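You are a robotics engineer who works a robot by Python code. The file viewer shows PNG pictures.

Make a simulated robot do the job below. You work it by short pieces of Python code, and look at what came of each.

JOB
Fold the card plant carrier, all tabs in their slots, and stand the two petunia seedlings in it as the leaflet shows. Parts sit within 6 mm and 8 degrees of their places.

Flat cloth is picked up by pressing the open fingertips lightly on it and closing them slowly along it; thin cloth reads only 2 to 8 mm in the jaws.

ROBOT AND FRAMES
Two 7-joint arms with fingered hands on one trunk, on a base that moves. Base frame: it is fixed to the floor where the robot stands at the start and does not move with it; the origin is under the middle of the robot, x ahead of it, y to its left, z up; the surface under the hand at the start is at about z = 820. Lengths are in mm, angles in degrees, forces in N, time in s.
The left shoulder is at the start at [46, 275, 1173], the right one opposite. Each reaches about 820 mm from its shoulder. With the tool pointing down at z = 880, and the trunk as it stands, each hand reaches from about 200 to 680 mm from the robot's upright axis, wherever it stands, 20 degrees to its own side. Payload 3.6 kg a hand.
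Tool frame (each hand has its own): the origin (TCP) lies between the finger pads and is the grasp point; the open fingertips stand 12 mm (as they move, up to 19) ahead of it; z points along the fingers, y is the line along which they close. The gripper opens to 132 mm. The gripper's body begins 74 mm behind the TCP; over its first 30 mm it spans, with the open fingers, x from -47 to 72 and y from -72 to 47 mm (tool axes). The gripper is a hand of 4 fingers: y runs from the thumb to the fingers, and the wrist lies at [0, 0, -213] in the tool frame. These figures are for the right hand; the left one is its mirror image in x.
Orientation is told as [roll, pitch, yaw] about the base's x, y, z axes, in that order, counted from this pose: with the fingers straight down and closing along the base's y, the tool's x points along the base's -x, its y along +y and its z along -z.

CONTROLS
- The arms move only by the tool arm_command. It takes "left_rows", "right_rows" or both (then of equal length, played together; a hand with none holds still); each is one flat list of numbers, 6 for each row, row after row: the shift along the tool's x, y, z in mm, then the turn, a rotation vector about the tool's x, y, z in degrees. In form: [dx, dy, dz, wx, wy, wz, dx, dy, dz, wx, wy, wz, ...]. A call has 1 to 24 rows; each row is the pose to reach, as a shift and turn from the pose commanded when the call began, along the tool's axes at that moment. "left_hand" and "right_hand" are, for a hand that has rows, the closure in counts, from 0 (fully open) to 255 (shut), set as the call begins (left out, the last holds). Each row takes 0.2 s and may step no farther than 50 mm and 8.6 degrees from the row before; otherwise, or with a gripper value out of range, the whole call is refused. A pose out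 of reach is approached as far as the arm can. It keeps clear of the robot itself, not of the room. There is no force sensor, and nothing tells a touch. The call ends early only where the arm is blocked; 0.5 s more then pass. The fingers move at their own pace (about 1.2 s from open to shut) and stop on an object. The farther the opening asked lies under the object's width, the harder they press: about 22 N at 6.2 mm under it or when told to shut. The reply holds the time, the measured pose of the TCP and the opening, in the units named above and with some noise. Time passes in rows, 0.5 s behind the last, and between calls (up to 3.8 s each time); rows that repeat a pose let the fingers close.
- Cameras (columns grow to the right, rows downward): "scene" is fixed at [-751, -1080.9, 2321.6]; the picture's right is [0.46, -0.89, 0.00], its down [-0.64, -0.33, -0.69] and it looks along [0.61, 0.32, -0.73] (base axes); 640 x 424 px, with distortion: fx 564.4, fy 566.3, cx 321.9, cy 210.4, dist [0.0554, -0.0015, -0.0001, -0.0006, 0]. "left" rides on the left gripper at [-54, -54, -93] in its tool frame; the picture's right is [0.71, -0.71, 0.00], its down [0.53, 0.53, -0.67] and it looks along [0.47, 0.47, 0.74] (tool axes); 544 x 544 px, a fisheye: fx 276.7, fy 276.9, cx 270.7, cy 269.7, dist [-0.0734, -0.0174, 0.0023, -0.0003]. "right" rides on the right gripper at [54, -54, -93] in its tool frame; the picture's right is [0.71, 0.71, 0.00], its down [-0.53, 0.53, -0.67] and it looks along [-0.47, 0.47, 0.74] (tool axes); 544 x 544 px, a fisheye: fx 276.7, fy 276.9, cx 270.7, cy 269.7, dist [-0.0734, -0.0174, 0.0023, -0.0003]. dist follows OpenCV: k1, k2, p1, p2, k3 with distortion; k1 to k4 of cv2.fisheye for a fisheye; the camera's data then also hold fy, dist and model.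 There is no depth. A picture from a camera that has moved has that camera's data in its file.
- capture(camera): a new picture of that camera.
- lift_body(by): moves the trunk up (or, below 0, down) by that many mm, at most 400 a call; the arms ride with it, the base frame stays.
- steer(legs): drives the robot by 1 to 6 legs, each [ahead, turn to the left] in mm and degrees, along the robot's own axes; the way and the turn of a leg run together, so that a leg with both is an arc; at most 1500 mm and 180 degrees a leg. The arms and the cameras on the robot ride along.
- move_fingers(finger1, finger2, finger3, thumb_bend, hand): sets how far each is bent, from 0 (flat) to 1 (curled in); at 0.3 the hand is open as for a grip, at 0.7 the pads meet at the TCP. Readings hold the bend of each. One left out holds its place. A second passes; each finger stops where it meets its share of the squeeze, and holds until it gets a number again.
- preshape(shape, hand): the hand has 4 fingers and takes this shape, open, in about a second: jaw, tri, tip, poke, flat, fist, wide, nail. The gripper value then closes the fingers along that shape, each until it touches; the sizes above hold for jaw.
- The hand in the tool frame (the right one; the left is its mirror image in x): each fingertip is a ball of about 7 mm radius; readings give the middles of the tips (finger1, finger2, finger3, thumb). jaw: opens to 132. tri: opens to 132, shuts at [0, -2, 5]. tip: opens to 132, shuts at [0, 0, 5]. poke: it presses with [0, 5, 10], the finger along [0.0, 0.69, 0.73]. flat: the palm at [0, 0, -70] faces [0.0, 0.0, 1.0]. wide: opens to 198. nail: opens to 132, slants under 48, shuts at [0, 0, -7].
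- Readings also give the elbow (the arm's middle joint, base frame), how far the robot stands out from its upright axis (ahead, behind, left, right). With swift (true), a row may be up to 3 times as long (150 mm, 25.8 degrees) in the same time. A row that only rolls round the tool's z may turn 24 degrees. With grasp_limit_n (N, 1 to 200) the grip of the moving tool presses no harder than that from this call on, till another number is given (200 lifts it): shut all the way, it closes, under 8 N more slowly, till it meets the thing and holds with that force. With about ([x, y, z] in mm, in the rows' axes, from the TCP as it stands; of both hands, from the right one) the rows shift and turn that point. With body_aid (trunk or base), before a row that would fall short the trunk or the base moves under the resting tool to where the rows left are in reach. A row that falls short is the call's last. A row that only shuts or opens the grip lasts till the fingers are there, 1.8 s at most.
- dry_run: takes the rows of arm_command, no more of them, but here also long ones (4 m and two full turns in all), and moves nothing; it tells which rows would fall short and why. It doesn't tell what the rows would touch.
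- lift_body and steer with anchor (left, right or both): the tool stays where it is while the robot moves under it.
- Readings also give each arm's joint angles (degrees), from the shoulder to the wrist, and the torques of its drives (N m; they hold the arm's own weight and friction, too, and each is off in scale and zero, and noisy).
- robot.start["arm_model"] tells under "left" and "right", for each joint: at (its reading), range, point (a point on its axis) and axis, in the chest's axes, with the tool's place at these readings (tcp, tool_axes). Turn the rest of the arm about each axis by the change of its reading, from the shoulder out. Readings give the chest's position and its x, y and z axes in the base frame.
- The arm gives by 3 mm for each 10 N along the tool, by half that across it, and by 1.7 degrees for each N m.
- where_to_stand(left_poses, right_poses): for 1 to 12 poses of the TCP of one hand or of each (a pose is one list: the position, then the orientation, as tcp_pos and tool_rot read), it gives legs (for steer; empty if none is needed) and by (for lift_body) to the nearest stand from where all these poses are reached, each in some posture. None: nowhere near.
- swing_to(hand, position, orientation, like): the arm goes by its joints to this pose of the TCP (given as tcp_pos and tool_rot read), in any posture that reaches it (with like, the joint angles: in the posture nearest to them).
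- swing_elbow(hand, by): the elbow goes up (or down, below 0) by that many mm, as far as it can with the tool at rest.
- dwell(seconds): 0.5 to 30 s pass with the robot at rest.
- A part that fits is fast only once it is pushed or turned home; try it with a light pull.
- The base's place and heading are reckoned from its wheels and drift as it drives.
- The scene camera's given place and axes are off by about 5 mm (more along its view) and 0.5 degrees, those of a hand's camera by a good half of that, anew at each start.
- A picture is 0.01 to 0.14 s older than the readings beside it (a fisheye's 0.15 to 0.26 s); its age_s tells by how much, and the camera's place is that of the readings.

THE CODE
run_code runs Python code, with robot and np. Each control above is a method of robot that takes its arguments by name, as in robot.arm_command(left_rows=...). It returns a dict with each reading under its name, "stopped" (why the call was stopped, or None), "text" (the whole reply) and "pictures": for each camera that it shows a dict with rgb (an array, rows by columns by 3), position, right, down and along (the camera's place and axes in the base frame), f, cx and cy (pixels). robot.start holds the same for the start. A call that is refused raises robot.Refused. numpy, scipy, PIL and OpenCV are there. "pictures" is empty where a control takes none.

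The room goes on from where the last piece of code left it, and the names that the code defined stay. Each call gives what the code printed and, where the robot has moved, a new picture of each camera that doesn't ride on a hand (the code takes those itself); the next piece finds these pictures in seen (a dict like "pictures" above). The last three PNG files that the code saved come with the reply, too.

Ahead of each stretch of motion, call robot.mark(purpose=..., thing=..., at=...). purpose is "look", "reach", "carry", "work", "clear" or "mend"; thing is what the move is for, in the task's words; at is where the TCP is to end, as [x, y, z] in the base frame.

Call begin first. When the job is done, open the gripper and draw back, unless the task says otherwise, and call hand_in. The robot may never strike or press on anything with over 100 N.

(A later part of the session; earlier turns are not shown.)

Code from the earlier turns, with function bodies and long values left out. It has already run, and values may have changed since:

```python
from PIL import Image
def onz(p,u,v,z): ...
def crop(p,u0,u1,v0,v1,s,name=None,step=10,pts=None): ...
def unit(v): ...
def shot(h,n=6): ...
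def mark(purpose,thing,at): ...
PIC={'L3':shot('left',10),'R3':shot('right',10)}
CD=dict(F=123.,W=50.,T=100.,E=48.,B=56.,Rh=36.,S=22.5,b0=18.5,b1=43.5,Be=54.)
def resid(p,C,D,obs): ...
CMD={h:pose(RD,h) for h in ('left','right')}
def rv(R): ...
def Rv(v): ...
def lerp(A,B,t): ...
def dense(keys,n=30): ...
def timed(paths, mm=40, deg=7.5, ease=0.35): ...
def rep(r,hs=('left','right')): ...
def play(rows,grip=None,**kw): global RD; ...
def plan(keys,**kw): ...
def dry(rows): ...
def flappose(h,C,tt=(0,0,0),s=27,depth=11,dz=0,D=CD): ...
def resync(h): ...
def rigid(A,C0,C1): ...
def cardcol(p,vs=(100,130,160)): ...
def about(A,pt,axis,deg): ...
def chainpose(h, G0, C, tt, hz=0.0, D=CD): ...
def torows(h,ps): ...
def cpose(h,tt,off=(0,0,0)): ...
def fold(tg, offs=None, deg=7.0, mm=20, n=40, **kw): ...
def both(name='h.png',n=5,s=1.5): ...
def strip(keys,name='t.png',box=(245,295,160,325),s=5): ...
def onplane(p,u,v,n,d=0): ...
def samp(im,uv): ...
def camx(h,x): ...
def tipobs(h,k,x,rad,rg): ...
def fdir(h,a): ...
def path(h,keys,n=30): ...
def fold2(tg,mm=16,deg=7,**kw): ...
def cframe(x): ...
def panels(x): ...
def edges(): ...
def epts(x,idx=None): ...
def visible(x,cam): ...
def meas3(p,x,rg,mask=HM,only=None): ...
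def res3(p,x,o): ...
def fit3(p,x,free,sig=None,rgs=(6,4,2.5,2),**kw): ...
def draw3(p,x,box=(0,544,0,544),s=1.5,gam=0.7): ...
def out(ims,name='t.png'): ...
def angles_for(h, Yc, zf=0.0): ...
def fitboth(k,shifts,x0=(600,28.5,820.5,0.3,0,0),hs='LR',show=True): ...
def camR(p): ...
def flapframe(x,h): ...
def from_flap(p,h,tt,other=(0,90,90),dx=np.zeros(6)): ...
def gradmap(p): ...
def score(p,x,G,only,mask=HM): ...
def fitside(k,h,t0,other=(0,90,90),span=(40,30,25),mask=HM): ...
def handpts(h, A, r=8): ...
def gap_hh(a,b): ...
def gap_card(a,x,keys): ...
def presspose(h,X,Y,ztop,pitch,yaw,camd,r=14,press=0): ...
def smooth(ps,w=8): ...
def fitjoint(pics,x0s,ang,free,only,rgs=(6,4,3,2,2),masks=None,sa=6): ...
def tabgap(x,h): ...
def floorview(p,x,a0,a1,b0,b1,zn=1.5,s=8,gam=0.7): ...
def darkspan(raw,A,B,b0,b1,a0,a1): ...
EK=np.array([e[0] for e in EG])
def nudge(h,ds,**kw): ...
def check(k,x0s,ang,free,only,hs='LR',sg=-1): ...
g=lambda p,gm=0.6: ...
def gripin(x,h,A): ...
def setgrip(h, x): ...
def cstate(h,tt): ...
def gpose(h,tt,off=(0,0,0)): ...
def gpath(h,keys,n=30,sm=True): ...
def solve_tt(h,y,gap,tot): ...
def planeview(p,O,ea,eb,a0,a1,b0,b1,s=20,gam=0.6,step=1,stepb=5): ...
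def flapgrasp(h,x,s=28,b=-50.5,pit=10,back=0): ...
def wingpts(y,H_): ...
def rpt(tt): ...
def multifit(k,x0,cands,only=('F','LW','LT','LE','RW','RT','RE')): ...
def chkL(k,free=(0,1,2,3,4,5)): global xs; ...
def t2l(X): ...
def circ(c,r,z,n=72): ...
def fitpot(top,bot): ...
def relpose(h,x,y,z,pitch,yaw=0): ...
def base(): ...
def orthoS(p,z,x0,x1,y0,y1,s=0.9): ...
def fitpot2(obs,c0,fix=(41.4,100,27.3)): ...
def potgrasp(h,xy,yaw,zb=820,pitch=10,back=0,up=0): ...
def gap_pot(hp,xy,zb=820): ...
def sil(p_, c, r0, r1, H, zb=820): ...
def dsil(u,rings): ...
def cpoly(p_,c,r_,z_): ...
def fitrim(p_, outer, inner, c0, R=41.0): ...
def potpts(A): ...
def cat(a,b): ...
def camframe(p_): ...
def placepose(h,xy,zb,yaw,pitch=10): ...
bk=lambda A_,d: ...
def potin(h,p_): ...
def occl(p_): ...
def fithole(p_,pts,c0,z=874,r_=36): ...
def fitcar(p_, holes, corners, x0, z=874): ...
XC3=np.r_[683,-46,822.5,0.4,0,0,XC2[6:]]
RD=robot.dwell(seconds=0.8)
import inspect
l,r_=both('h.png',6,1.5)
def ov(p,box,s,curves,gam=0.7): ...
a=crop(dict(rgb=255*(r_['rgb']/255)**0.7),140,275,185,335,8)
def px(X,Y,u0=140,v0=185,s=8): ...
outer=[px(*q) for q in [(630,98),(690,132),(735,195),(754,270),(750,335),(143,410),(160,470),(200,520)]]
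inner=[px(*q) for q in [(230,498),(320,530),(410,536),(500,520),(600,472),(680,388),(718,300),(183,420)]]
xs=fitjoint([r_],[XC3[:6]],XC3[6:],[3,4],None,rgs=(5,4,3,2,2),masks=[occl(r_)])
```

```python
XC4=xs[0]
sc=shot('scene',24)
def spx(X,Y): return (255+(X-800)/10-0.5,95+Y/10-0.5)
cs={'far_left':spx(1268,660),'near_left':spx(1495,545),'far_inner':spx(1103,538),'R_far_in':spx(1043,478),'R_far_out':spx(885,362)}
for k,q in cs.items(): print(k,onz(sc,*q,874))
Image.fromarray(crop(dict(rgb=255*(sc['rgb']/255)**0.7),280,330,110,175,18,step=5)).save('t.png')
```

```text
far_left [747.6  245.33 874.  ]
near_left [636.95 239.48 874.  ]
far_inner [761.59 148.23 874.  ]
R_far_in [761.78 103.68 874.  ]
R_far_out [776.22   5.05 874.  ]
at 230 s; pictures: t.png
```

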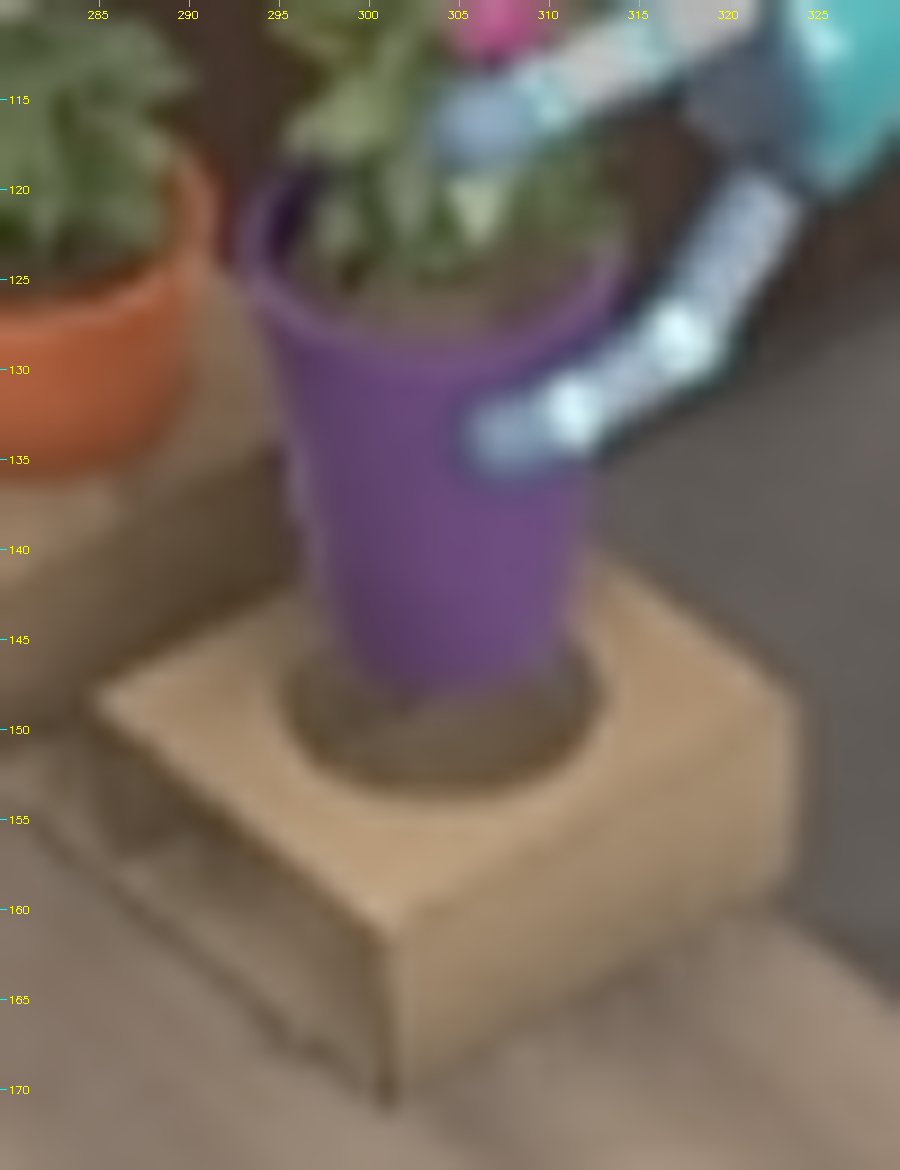

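```python
def sp(X,Y): return (280+X/18-0.5,110+Y/18-0.5)
H,_=fithole(sc,[sp(*q) for q in [(277,700),(300,755),(360,790),(440,802),(520,787),(580,750),(605,695),(585,650),(295,650)]],[695,192]);print(H,_)
F,_=fithole(sc,[sp(*q) for q in [(335,640),(370,680),(440,698),(510,685),(555,640)]],[695,192],z=892.4,r_=27.1);print(F,_,F-H)
T,_=fithole(sc,[sp(*q) for q in [(237,240),(255,300),(330,350),(430,368),(530,348),(610,290),(250,190)]],[695,192],z=990.4,r_=41);print(T,_,T-H)
print(sc['position'],sc['right'],sc['along'])
```

```text
[698.92 190.31] [ 0.1 -0.   0.   0.1  0.1  0.  -0.   0.2  0.1]
[694.41 186.81] [ 0.4 -0.1 -0.2 -0.1  0.4] [-4.51 -3.5 ]
[693.91 183.56] [ 0.1  0.   0.  -0.1 -0.1 -0.1 -0.3] [-5.01 -6.76]
[1613.39 1636.02 2321.6 ] [-0.82  0.57  0.  ] [-0.39 -0.57 -0.73]
at 230 s; pictures: none, as the robot has not moved
```

```python
ims=[crop(g(PIC[k],0.6),150,390,250,410,3,step=20) for k in ('R71','R72','R74','R75')]
Image.fromarray(np.vstack([np.hstack(ims[:2]),np.hstack(ims[2:])])).save('t.png')
ims=[crop(g(PIC[k],0.7),430,544,260,390,4,step=20) for k in ('L71','L72','L74','L75')]
out(ims,'c.png')
print(RD['text'][-1500:])
```

```text
clock: 230.1
left_tcp_pos: [818.8, -87.5, 1008.8]
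left_tool_rot: [-76.3, -44.4, -137.6]
left_finger_gap: 87.5
left_shape: fingers
left_bend: [0.3, 0.41, 0.38, 0.3]
left_fingertips: [[-71.7, 0.0, 4.8], [0.3, 53.6, 8.6], [58.4, 0.3, 8.1], [-0.6, -72.8, 6.1]]
left_joint angles: [47.0, 17.2, -84.9, 86.5, -36.5, -70.2, -121.9]
left_joint torques: [11.74, 1.71, 5.01, 3.94, -1.01, -0.36, -0.06]
left_elbow: [913.0, -478.3, 1141.4]
right_tcp_pos: [1007.0, 89.3, 1028.6]
right_tool_rot: [-65.5, 42.3, -81.5]
right_finger_gap: 131.5
right_shape: jaw
right_bend: [0.29, 0.3, 0.3, 0.3]
right_fingertips: [[73.3, -0.3, 5.3], [0.0, 72.1, 6.4], [-72.8, 0.1, 5.3], [0.7, -73.2, 4.4]]
right_joint angles: [52.7, 64.0, -106.2, 124.9, -42.4, -65.5, -104.8]
right_joint torques: [9.38, 4.05, 2.84, 2.52, -0.49, -0.49, 0.02]
right_elbow: [1325.6, 252.2, 1274.3]
left joints allow a turn about the tool's z of: [100.0, -210.0]
right joints allow a turn about the tool's z of: [360.0, -90.0]
trunk travel left (down, up): [-623.0, 53.0]
robot x, y, heading: [1291.4, -316.2, 153.7]
stands out: [554.0, 260.0, 378.0, 598.0]
chest position: [1288.7, -313.8, 1345.8]
chest axes: [[-0.8979, 0.4402, -0.0017], [-0.4402, -0.8979, 0.0001], [-0.0015, 0.0008, 1.0]]
at 230 s; pictures: t.png, c.png
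```

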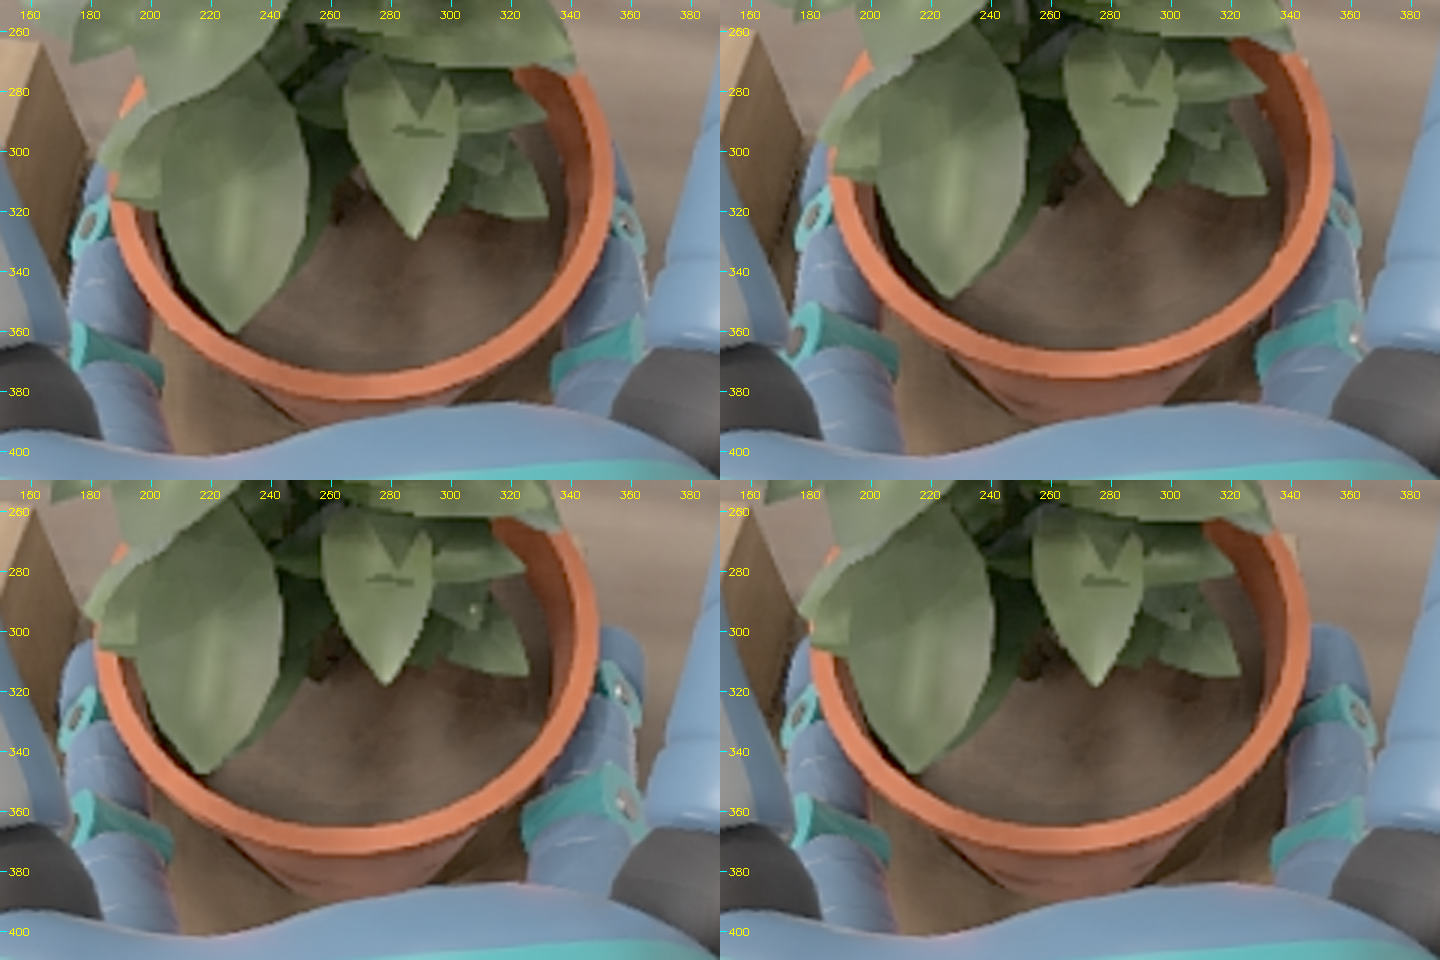

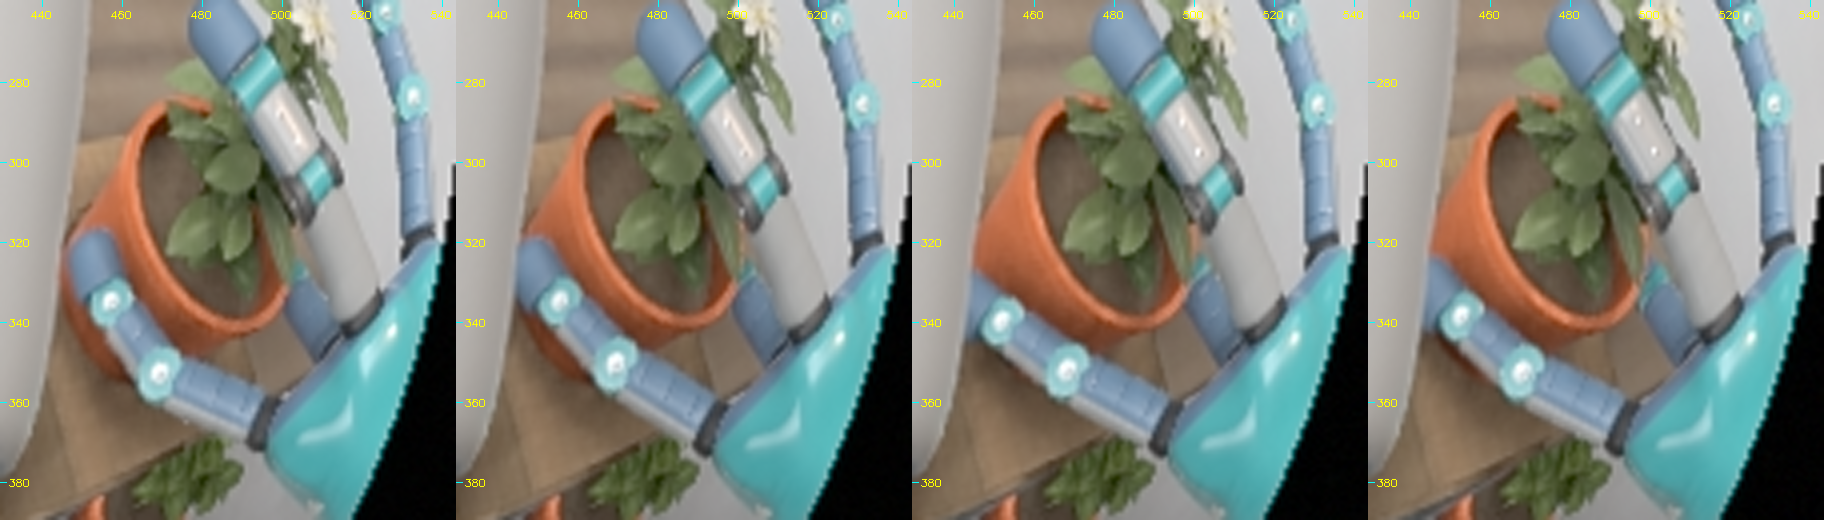

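```python
A=CMD['left'];ps=[(A[0]+np.array(d),A[1]) for d in [(2,3,-2),(4,5.5,-9),(4.4,6.2,-21),(4.4,6.2,-35),(4.4,6.2,-48),(4.4,6.2,-58),(4.4,6.2,-63)]]
r=play({'left':ps})
l,r_=shot('left',8),shot('right',8);PIC['L77'],PIC['R77']=l,r_;print(potin('left',l))
sc=shot('scene',24);PIC['S77']=sc
Image.fromarray(ov(l,(160,380,260,420),6,[(circ([686.9,30.4],36,874,90),(255,0,0))])).save('c.png')
out([crop(g(sc,0.7),255,335,100,180,10),crop(g(r_,0.7),0,200,130,330,4,step=20)],'t.png')
```

```text
t 231.8 stopped: None
  left [693.49  29.54 946.1 ] err [-1.66 -1.68  0.67] [ 0.17 -0.29  0.14] gap 87.5 q [  43.   13.  -88.   72.  -44.  -64. -112.] elb [ 403.  307. 1128.]
      tips [[-71.7, 0.0, 4.8], [0.3, 53.6, 8.6], [58.4, 0.3, 8.1], [-0.6, -72.8, 6.1]] tq [11.4, 0.37, 4.37, 3.93, -0.96, -0.52, -0.04]
(array([686.19,  32.25, 928.62]), array([686.67,  32.43, 829.12]))
at 232 s; pictures: scene, c.png, t.png
```

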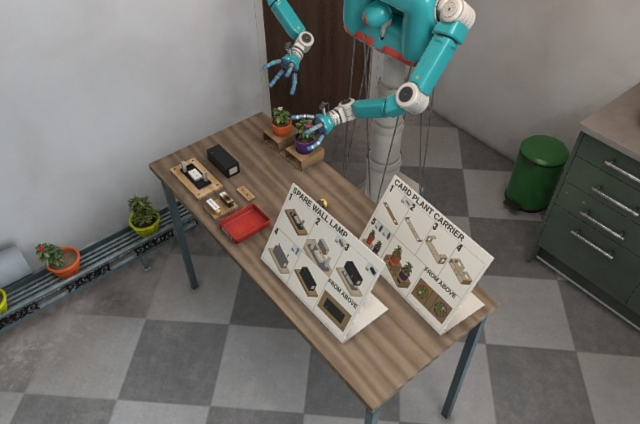

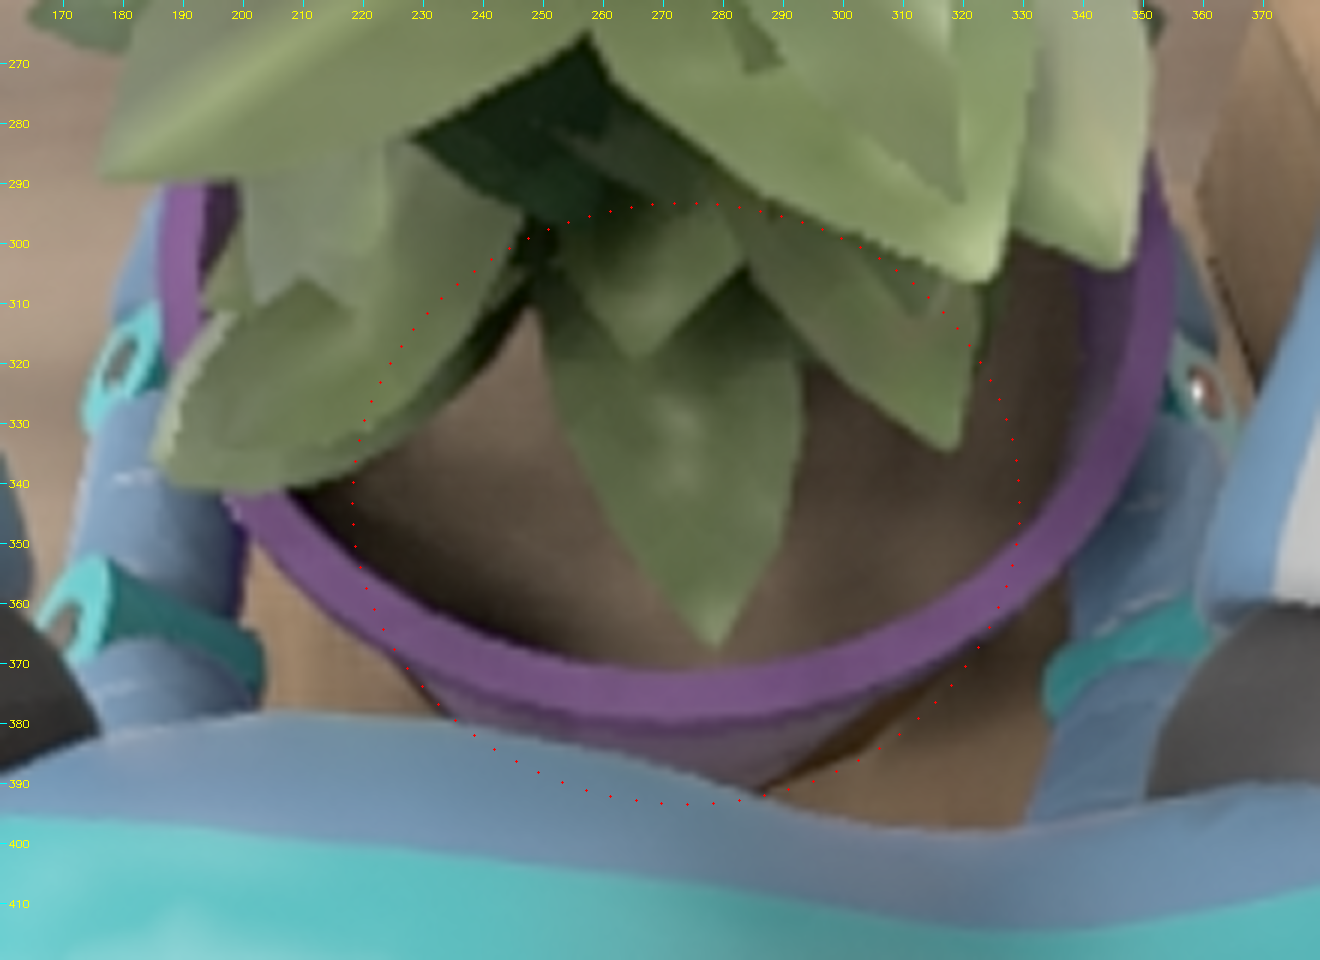

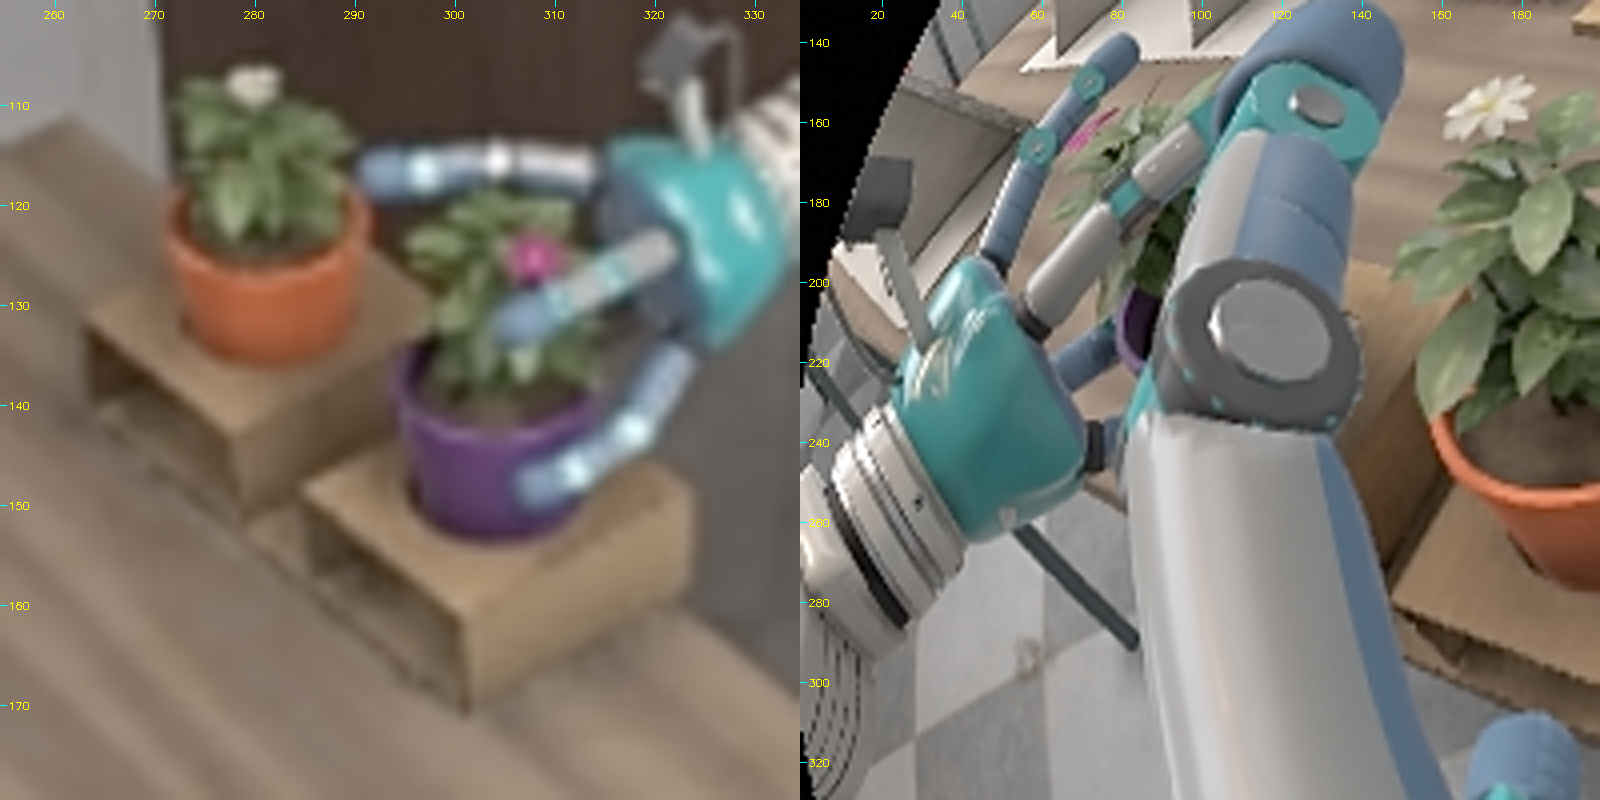

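```python
print(fithole(l,[(224.3,369),(228.5,374),(233,378.5),(318,370),(311,378),(302,385),(290,390.5)],[686,31]),potin('left',l))
crop(g(l,0.55),210,335,355,400,12,'c.png');
```

```text
(array([687.52,  31.7 ]), array([-0.1,  0.2,  0.2,  0.3,  0.2, -0.2, -0.4])) (array([686.19,  32.25, 928.62]), array([686.67,  32.43, 829.12]))
at 232 s; pictures: c.png
```

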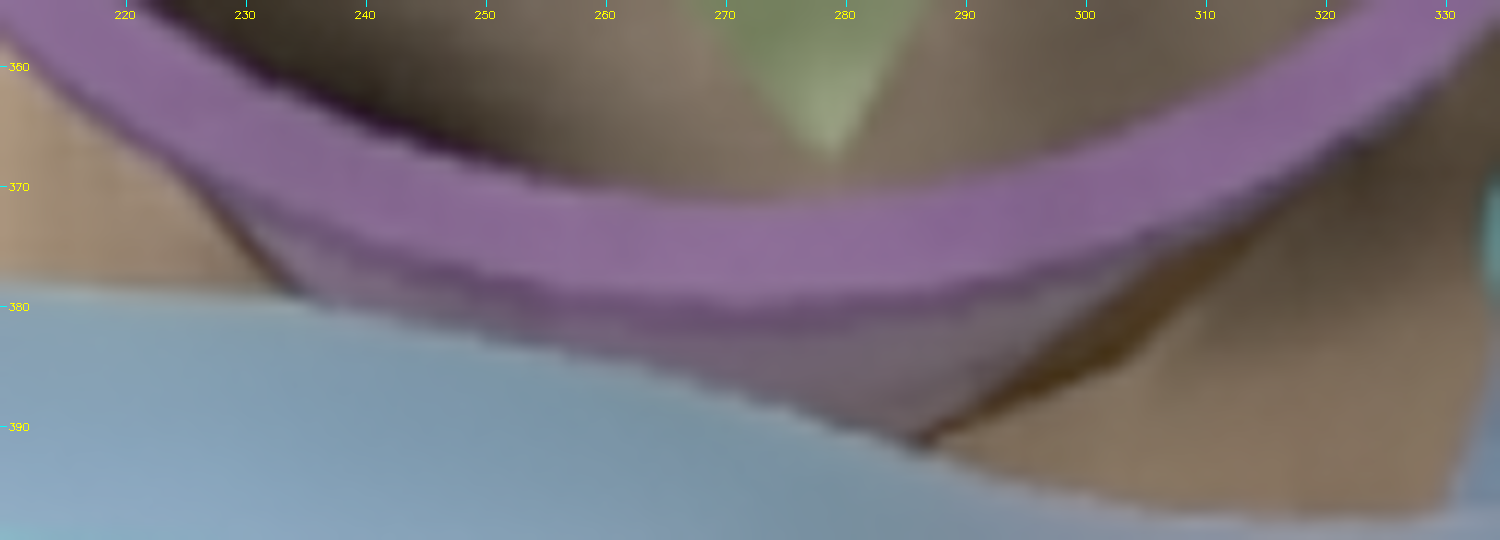

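```python
A=CMD['left'];ps=[(A[0]+np.array(d),A[1]) for d in [(0,0,-4),(0,0,-7)]]
r=play({'left':ps})
l=shot('left',8);PIC['L78']=l;print(potin('left',l))
sc=shot('scene',24);PIC['S78']=sc
out([crop(g(PIC['L77'],0.6),160,380,220,410,4,step=20),crop(g(l,0.6),160,380,220,410,4,step=20)],'c.png')
out([crop(g(PIC['S77'],0.7),255,335,100,180,10),crop(g(sc,0.7),255,335,100,180,10)],'t.png')
```

```text
t 232.5 stopped: None
  left [695.13  30.07 941.8 ] err [-0.02 -1.15  3.37] [ 0.2  -0.53  0.23] gap 87.5 q [  43.   12.  -88.   70.  -45.  -64. -110.] elb [ 405.  302. 1124.]
      tips [[-71.7, 0.0, 4.8], [0.3, 53.6, 8.6], [56.5, -0.2, 8.1], [-0.6, -72.8, 6.1]] tq [8.4, 0.23, 2.57, 3.56, -0.02, 0.2, -0.05]
(array([686.59,  30.58, 923.58]), array([687.31,  30.84, 824.09]))
at 233 s; pictures: scene, c.png, t.png
```

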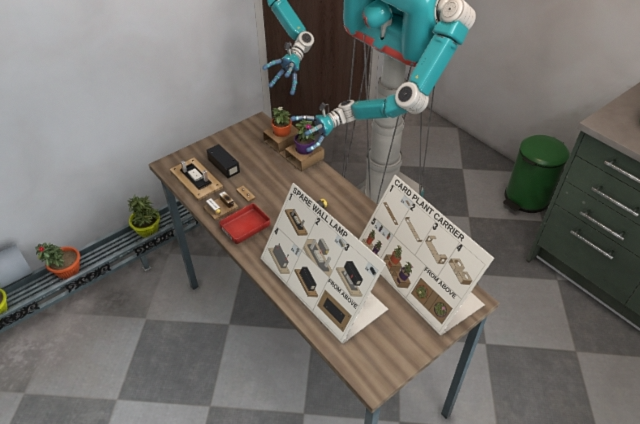

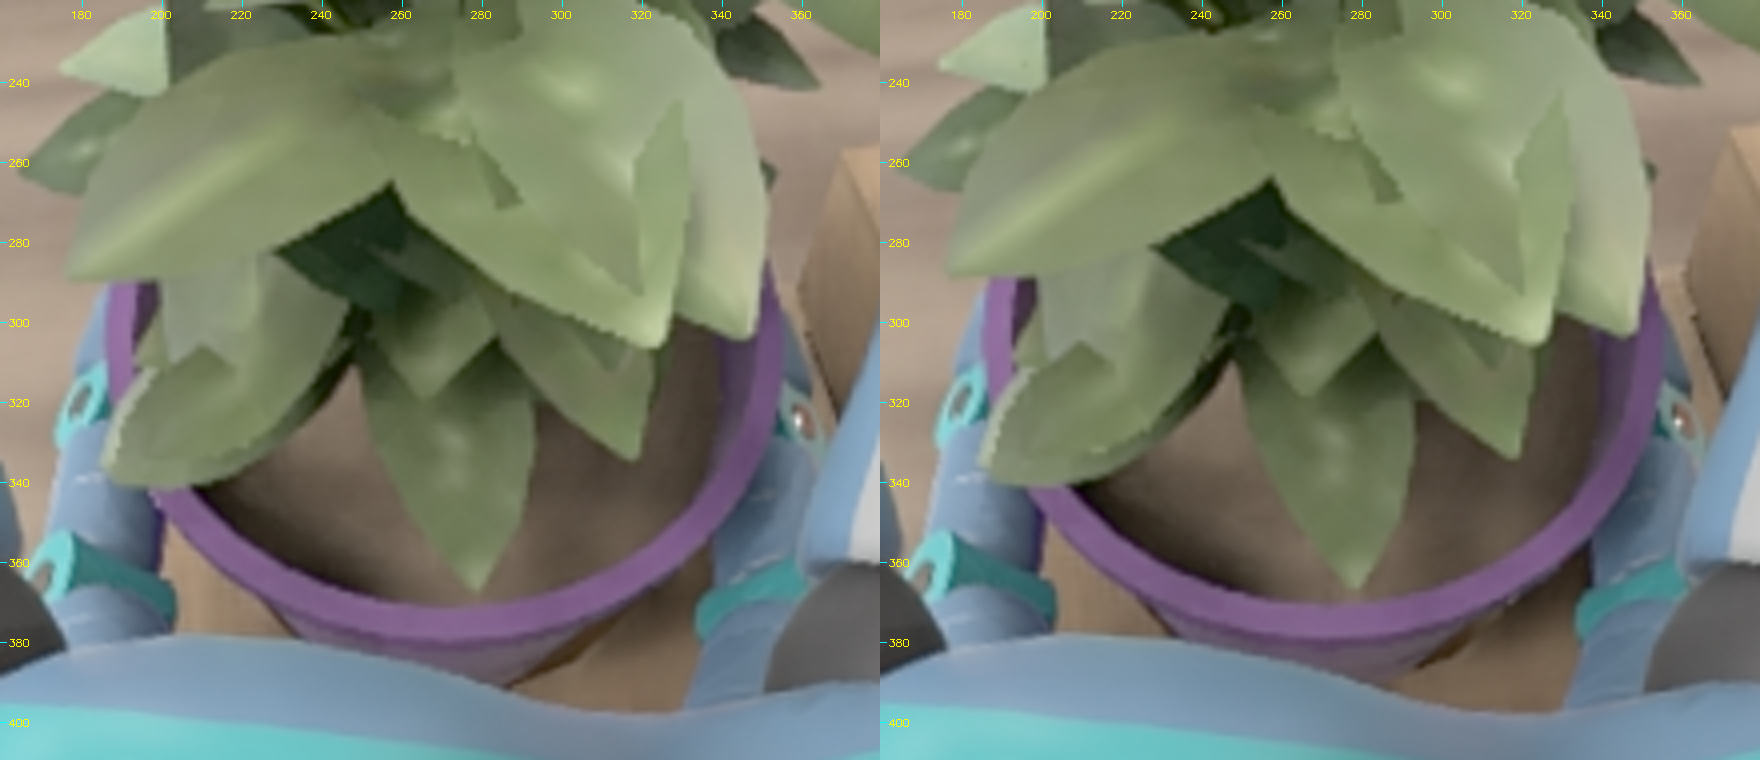

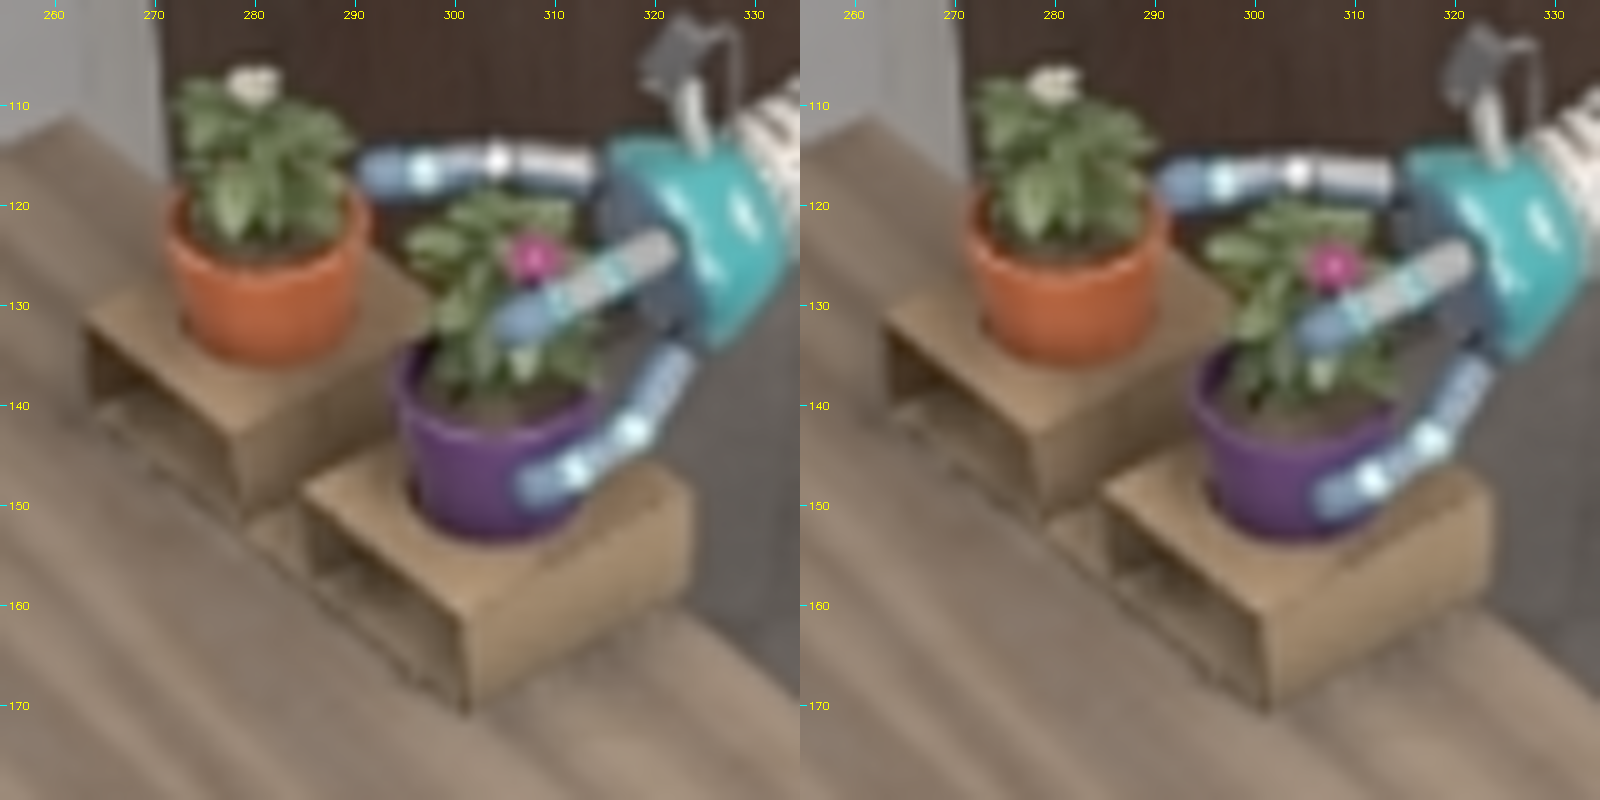

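```python
A=CMD['left'];fwL=unit(A[1][:,2]*[1,1,0])
WL_=relpose('left',440,130,1030,18,-22);print(WL_[0])
mark('clear','purple-potted petunia seedling',WL_[0])
ps=[(A[0]-d*fwL+[0,0,z],A[1]) for d,z in [(0,1),(0.5,1.5),(1,1.5),(1.5,1.5),(2,1.5),(2,1.5)]]
r=play({'left':ps},grip={'left':0});print(RD['left_bend'],RD['left_shape'])
l=shot('left',8);PIC['L79']=l
out([crop(g(PIC['L78'],0.6),160,380,220,410,4,step=20),crop(g(l,0.6),160,380,220,410,4,step=20)],'c.png')
```

```text
[ 602.5   146.78 1030.  ]
t 233.8 stopped: None
  left [692.88  30.68 941.5 ] err [-0.3  -0.88  1.57] [ 0.29 -0.26  0.21] gap 129.2 q [  43.   12.  -88.   70.  -45.  -64. -111.] elb [ 402.  304. 1123.]
      tips [[-73.0, -0.2, 5.1], [0.1, 57.1, 9.2], [60.0, -0.2, 8.2], [-0.6, -72.8, 6.1]] tq [9.52, 0.49, 3.44, 3.36, -0.47, -0.25, 0.0]
[0.29, 0.39, 0.38, 0.3] jaw
at 234 s; pictures: scene, c.png
```

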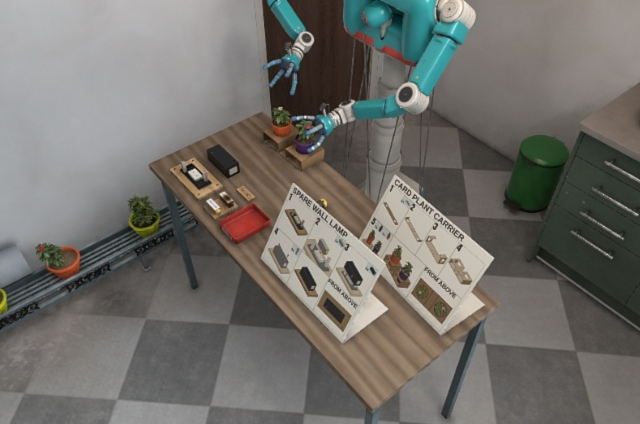

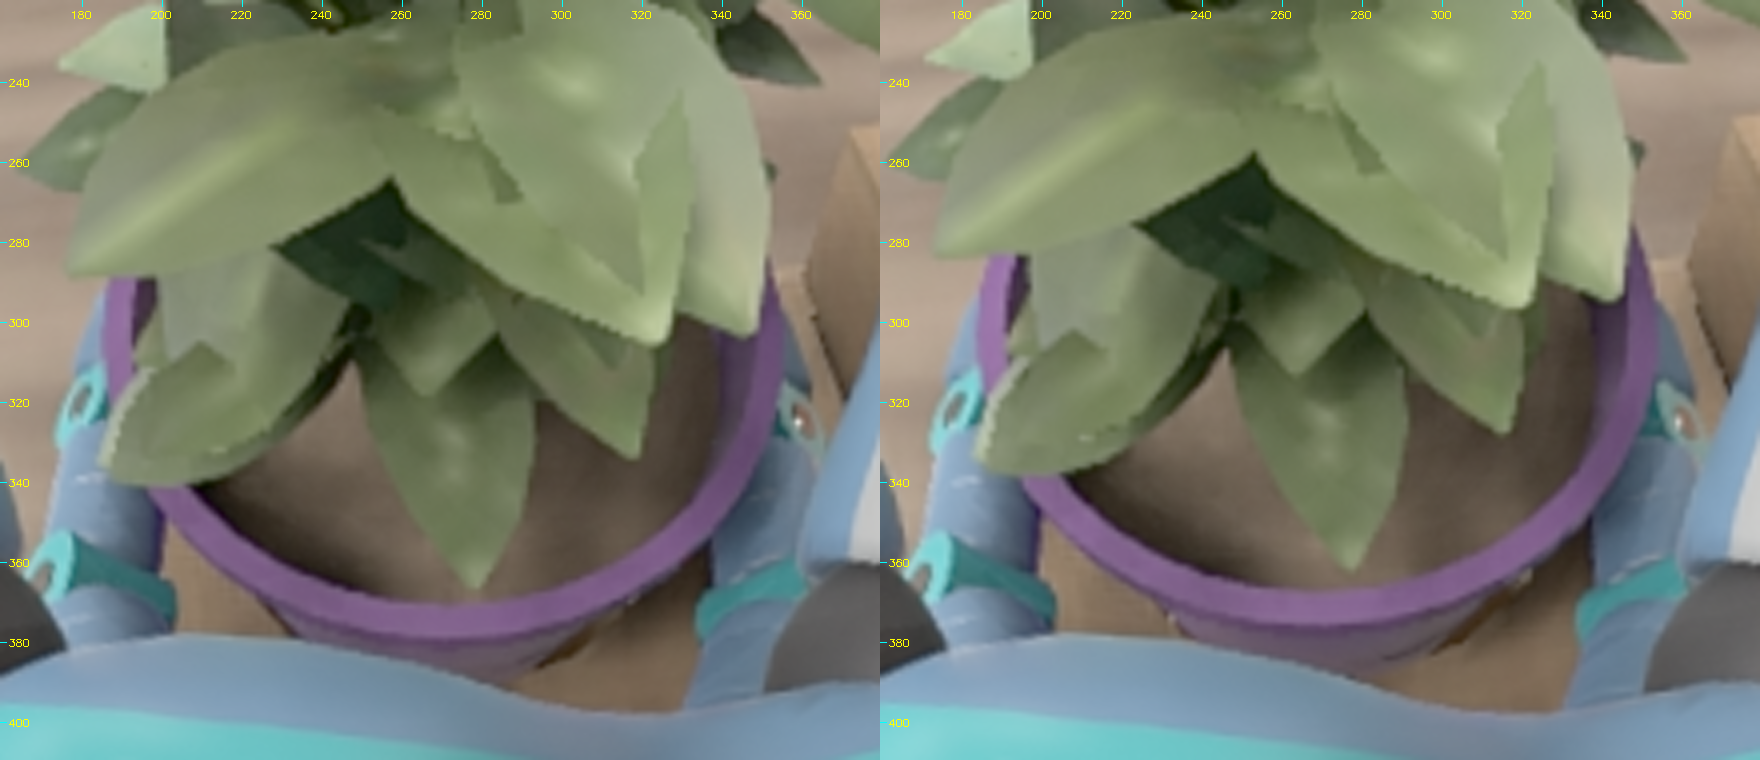

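```python
RD=robot.dwell(seconds=1.2);rep(RD,['left']);print(RD['left_bend'])
l=shot('left',8);PIC['L80']=l
out([crop(g(PIC['L79'],0.6),160,380,220,410,4,step=20),crop(g(l,0.6),160,380,220,410,4,step=20)],'c.png')
```

```text
t 235.0 stopped: None
  left [693.02  30.2  941.5 ] err [-0.15 -1.37  1.57] [ 0.17 -0.29  0.14] gap 129.6 q [  43.   12.  -88.   70.  -44.  -64. -111.] elb [ 402.  304. 1123.]
      tips [[-73.0, -0.2, 5.1], [0.1, 57.1, 9.2], [60.0, -0.2, 8.2], [-0.6, -72.8, 6.1]] tq [10.2, -0.06, 3.65, 3.43, -0.57, -0.22, 0.01]
[0.29, 0.39, 0.37, 0.3]
at 235 s; pictures: scene, c.png
```

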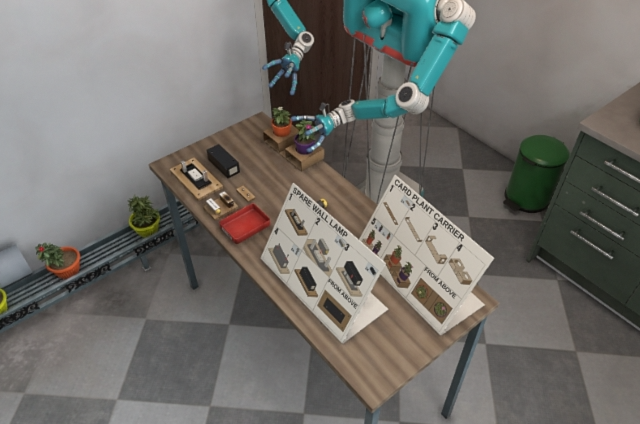

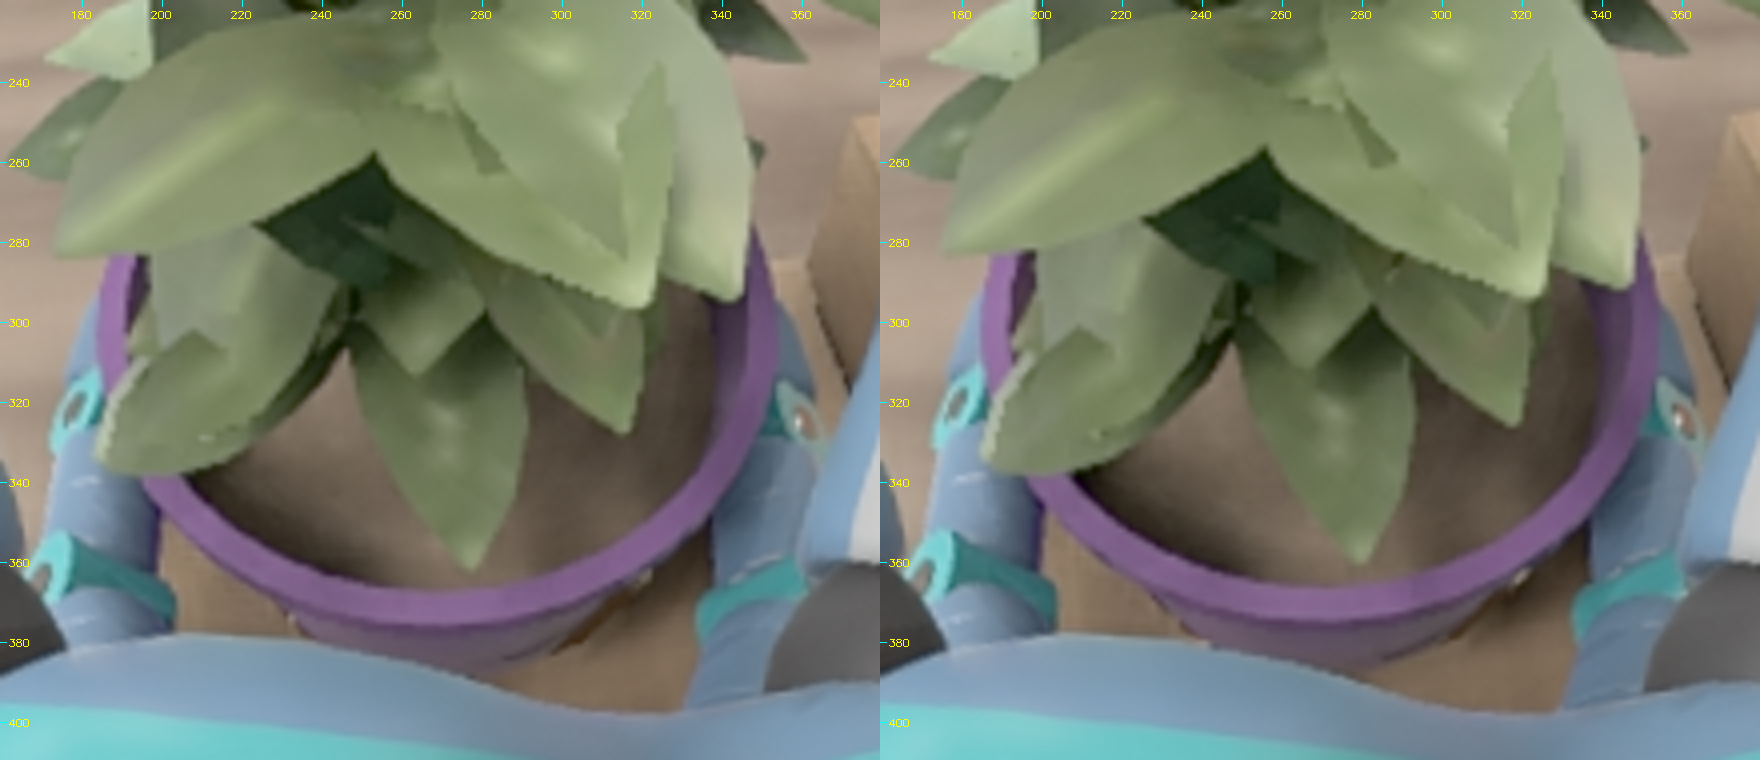

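```python
RD=robot.dwell(seconds=1.0);rep(RD,['left']);print(RD['left_bend'])
l=shot('left',8);PIC['L81']=l
out([crop(g(PIC['L80'],0.6),160,380,220,410,4,step=20),crop(g(l,0.6),160,380,220,410,4,step=20)],'c.png')
```

```text
t 236.0 stopped: None
  left [693.02  30.2  941.4 ] err [-0.15 -1.37  1.47] [ 0.17 -0.29  0.14] gap 129.5 q [  43.   12.  -88.   70.  -45.  -64. -111.] elb [ 402.  305. 1126.]
      tips [[-73.0, -0.2, 5.1], [0.2, 57.3, 9.8], [60.0, -0.2, 8.2], [-0.6, -72.8, 6.1]] tq [10.12, 0.06, 3.69, 3.43, -0.62, -0.28, 0.0]
[0.29, 0.39, 0.38, 0.3]
at 236 s; pictures: scene, c.png
```

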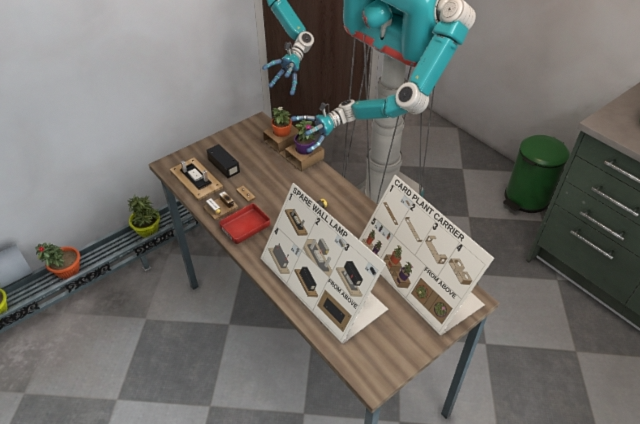

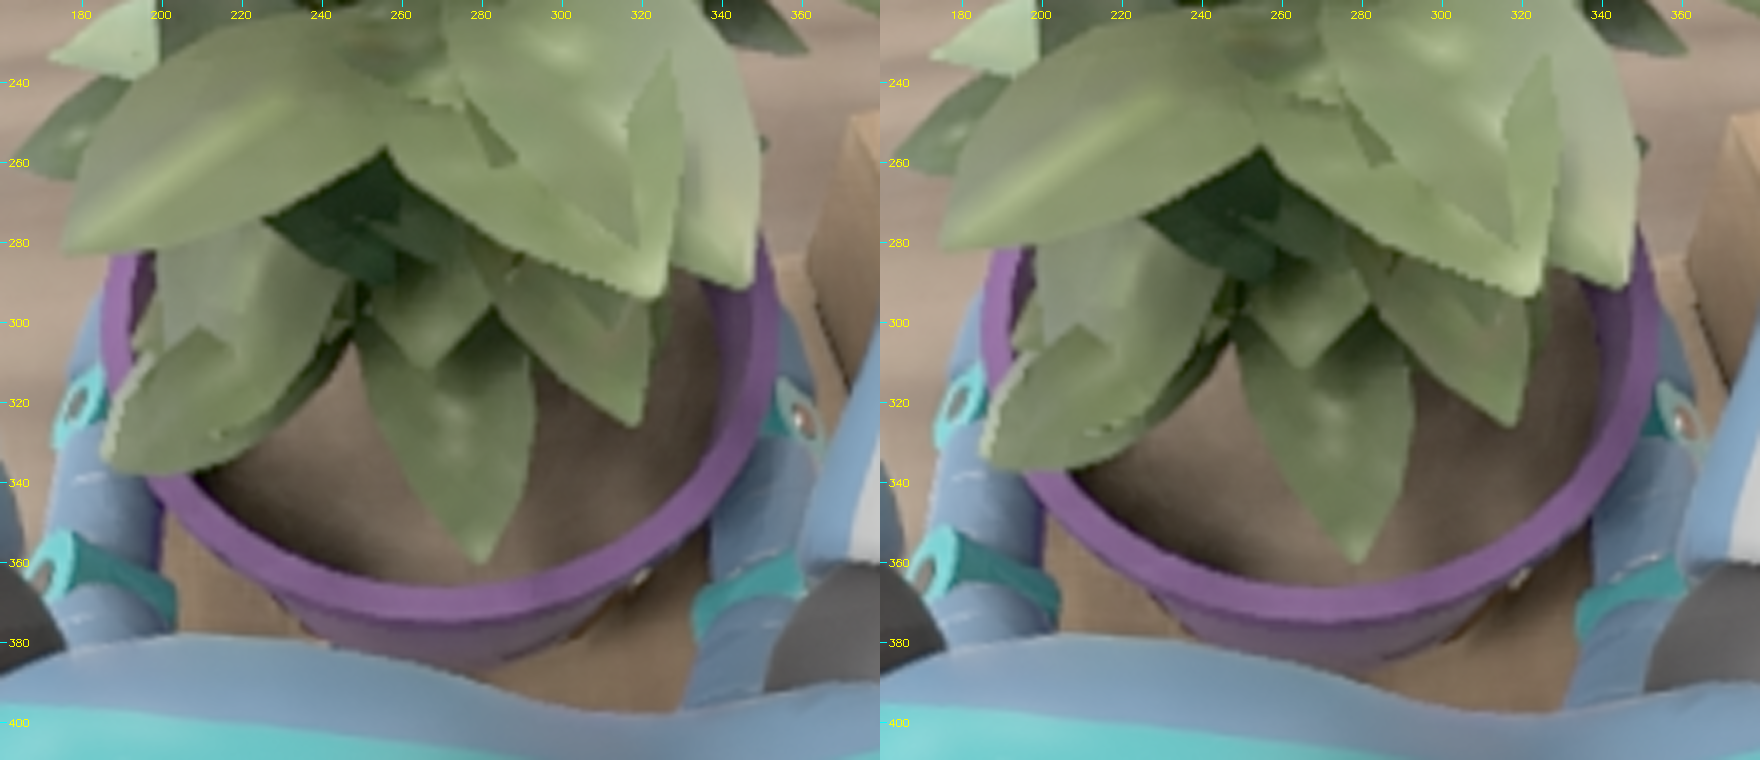

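```python
RD=robot.move_fingers(finger2=0.3,finger3=0.3,hand='left');rep(RD,['left']);print(RD['left_bend'],RD['left_shape'])
l=shot('left',8);PIC['L82']=l
out([crop(g(PIC['L81'],0.6),160,380,220,410,4,step=20),crop(g(l,0.6),160,380,220,410,4,step=20)],'c.png')
sc=shot('scene',16);PIC['S82']=sc
out([crop(g(PIC['S78'],0.7),255,335,100,180,10),crop(g(sc,0.7),255,335,100,180,10)],'t.png')
```

```text
t 237.8 stopped: None
  left [692.14  29.5  940.7 ] err [-1.03 -2.06  0.77] [ 0.17 -0.29  0.14] gap 88.4 q [  43.   12.  -88.   70.  -45.  -64. -111.] elb [ 405.  304. 1125.]
      tips [[-73.0, -0.2, 5.1], [-0.6, 72.4, 4.3], [72.0, -0.4, 5.8], [-0.6, -72.8, 6.1]] tq [9.7, 0.33, 3.43, 3.02, -0.55, -0.38, -0.01]
[0.29, 0.3, 0.3, 0.3] fingers
at 238 s; pictures: scene, c.png, t.png
```

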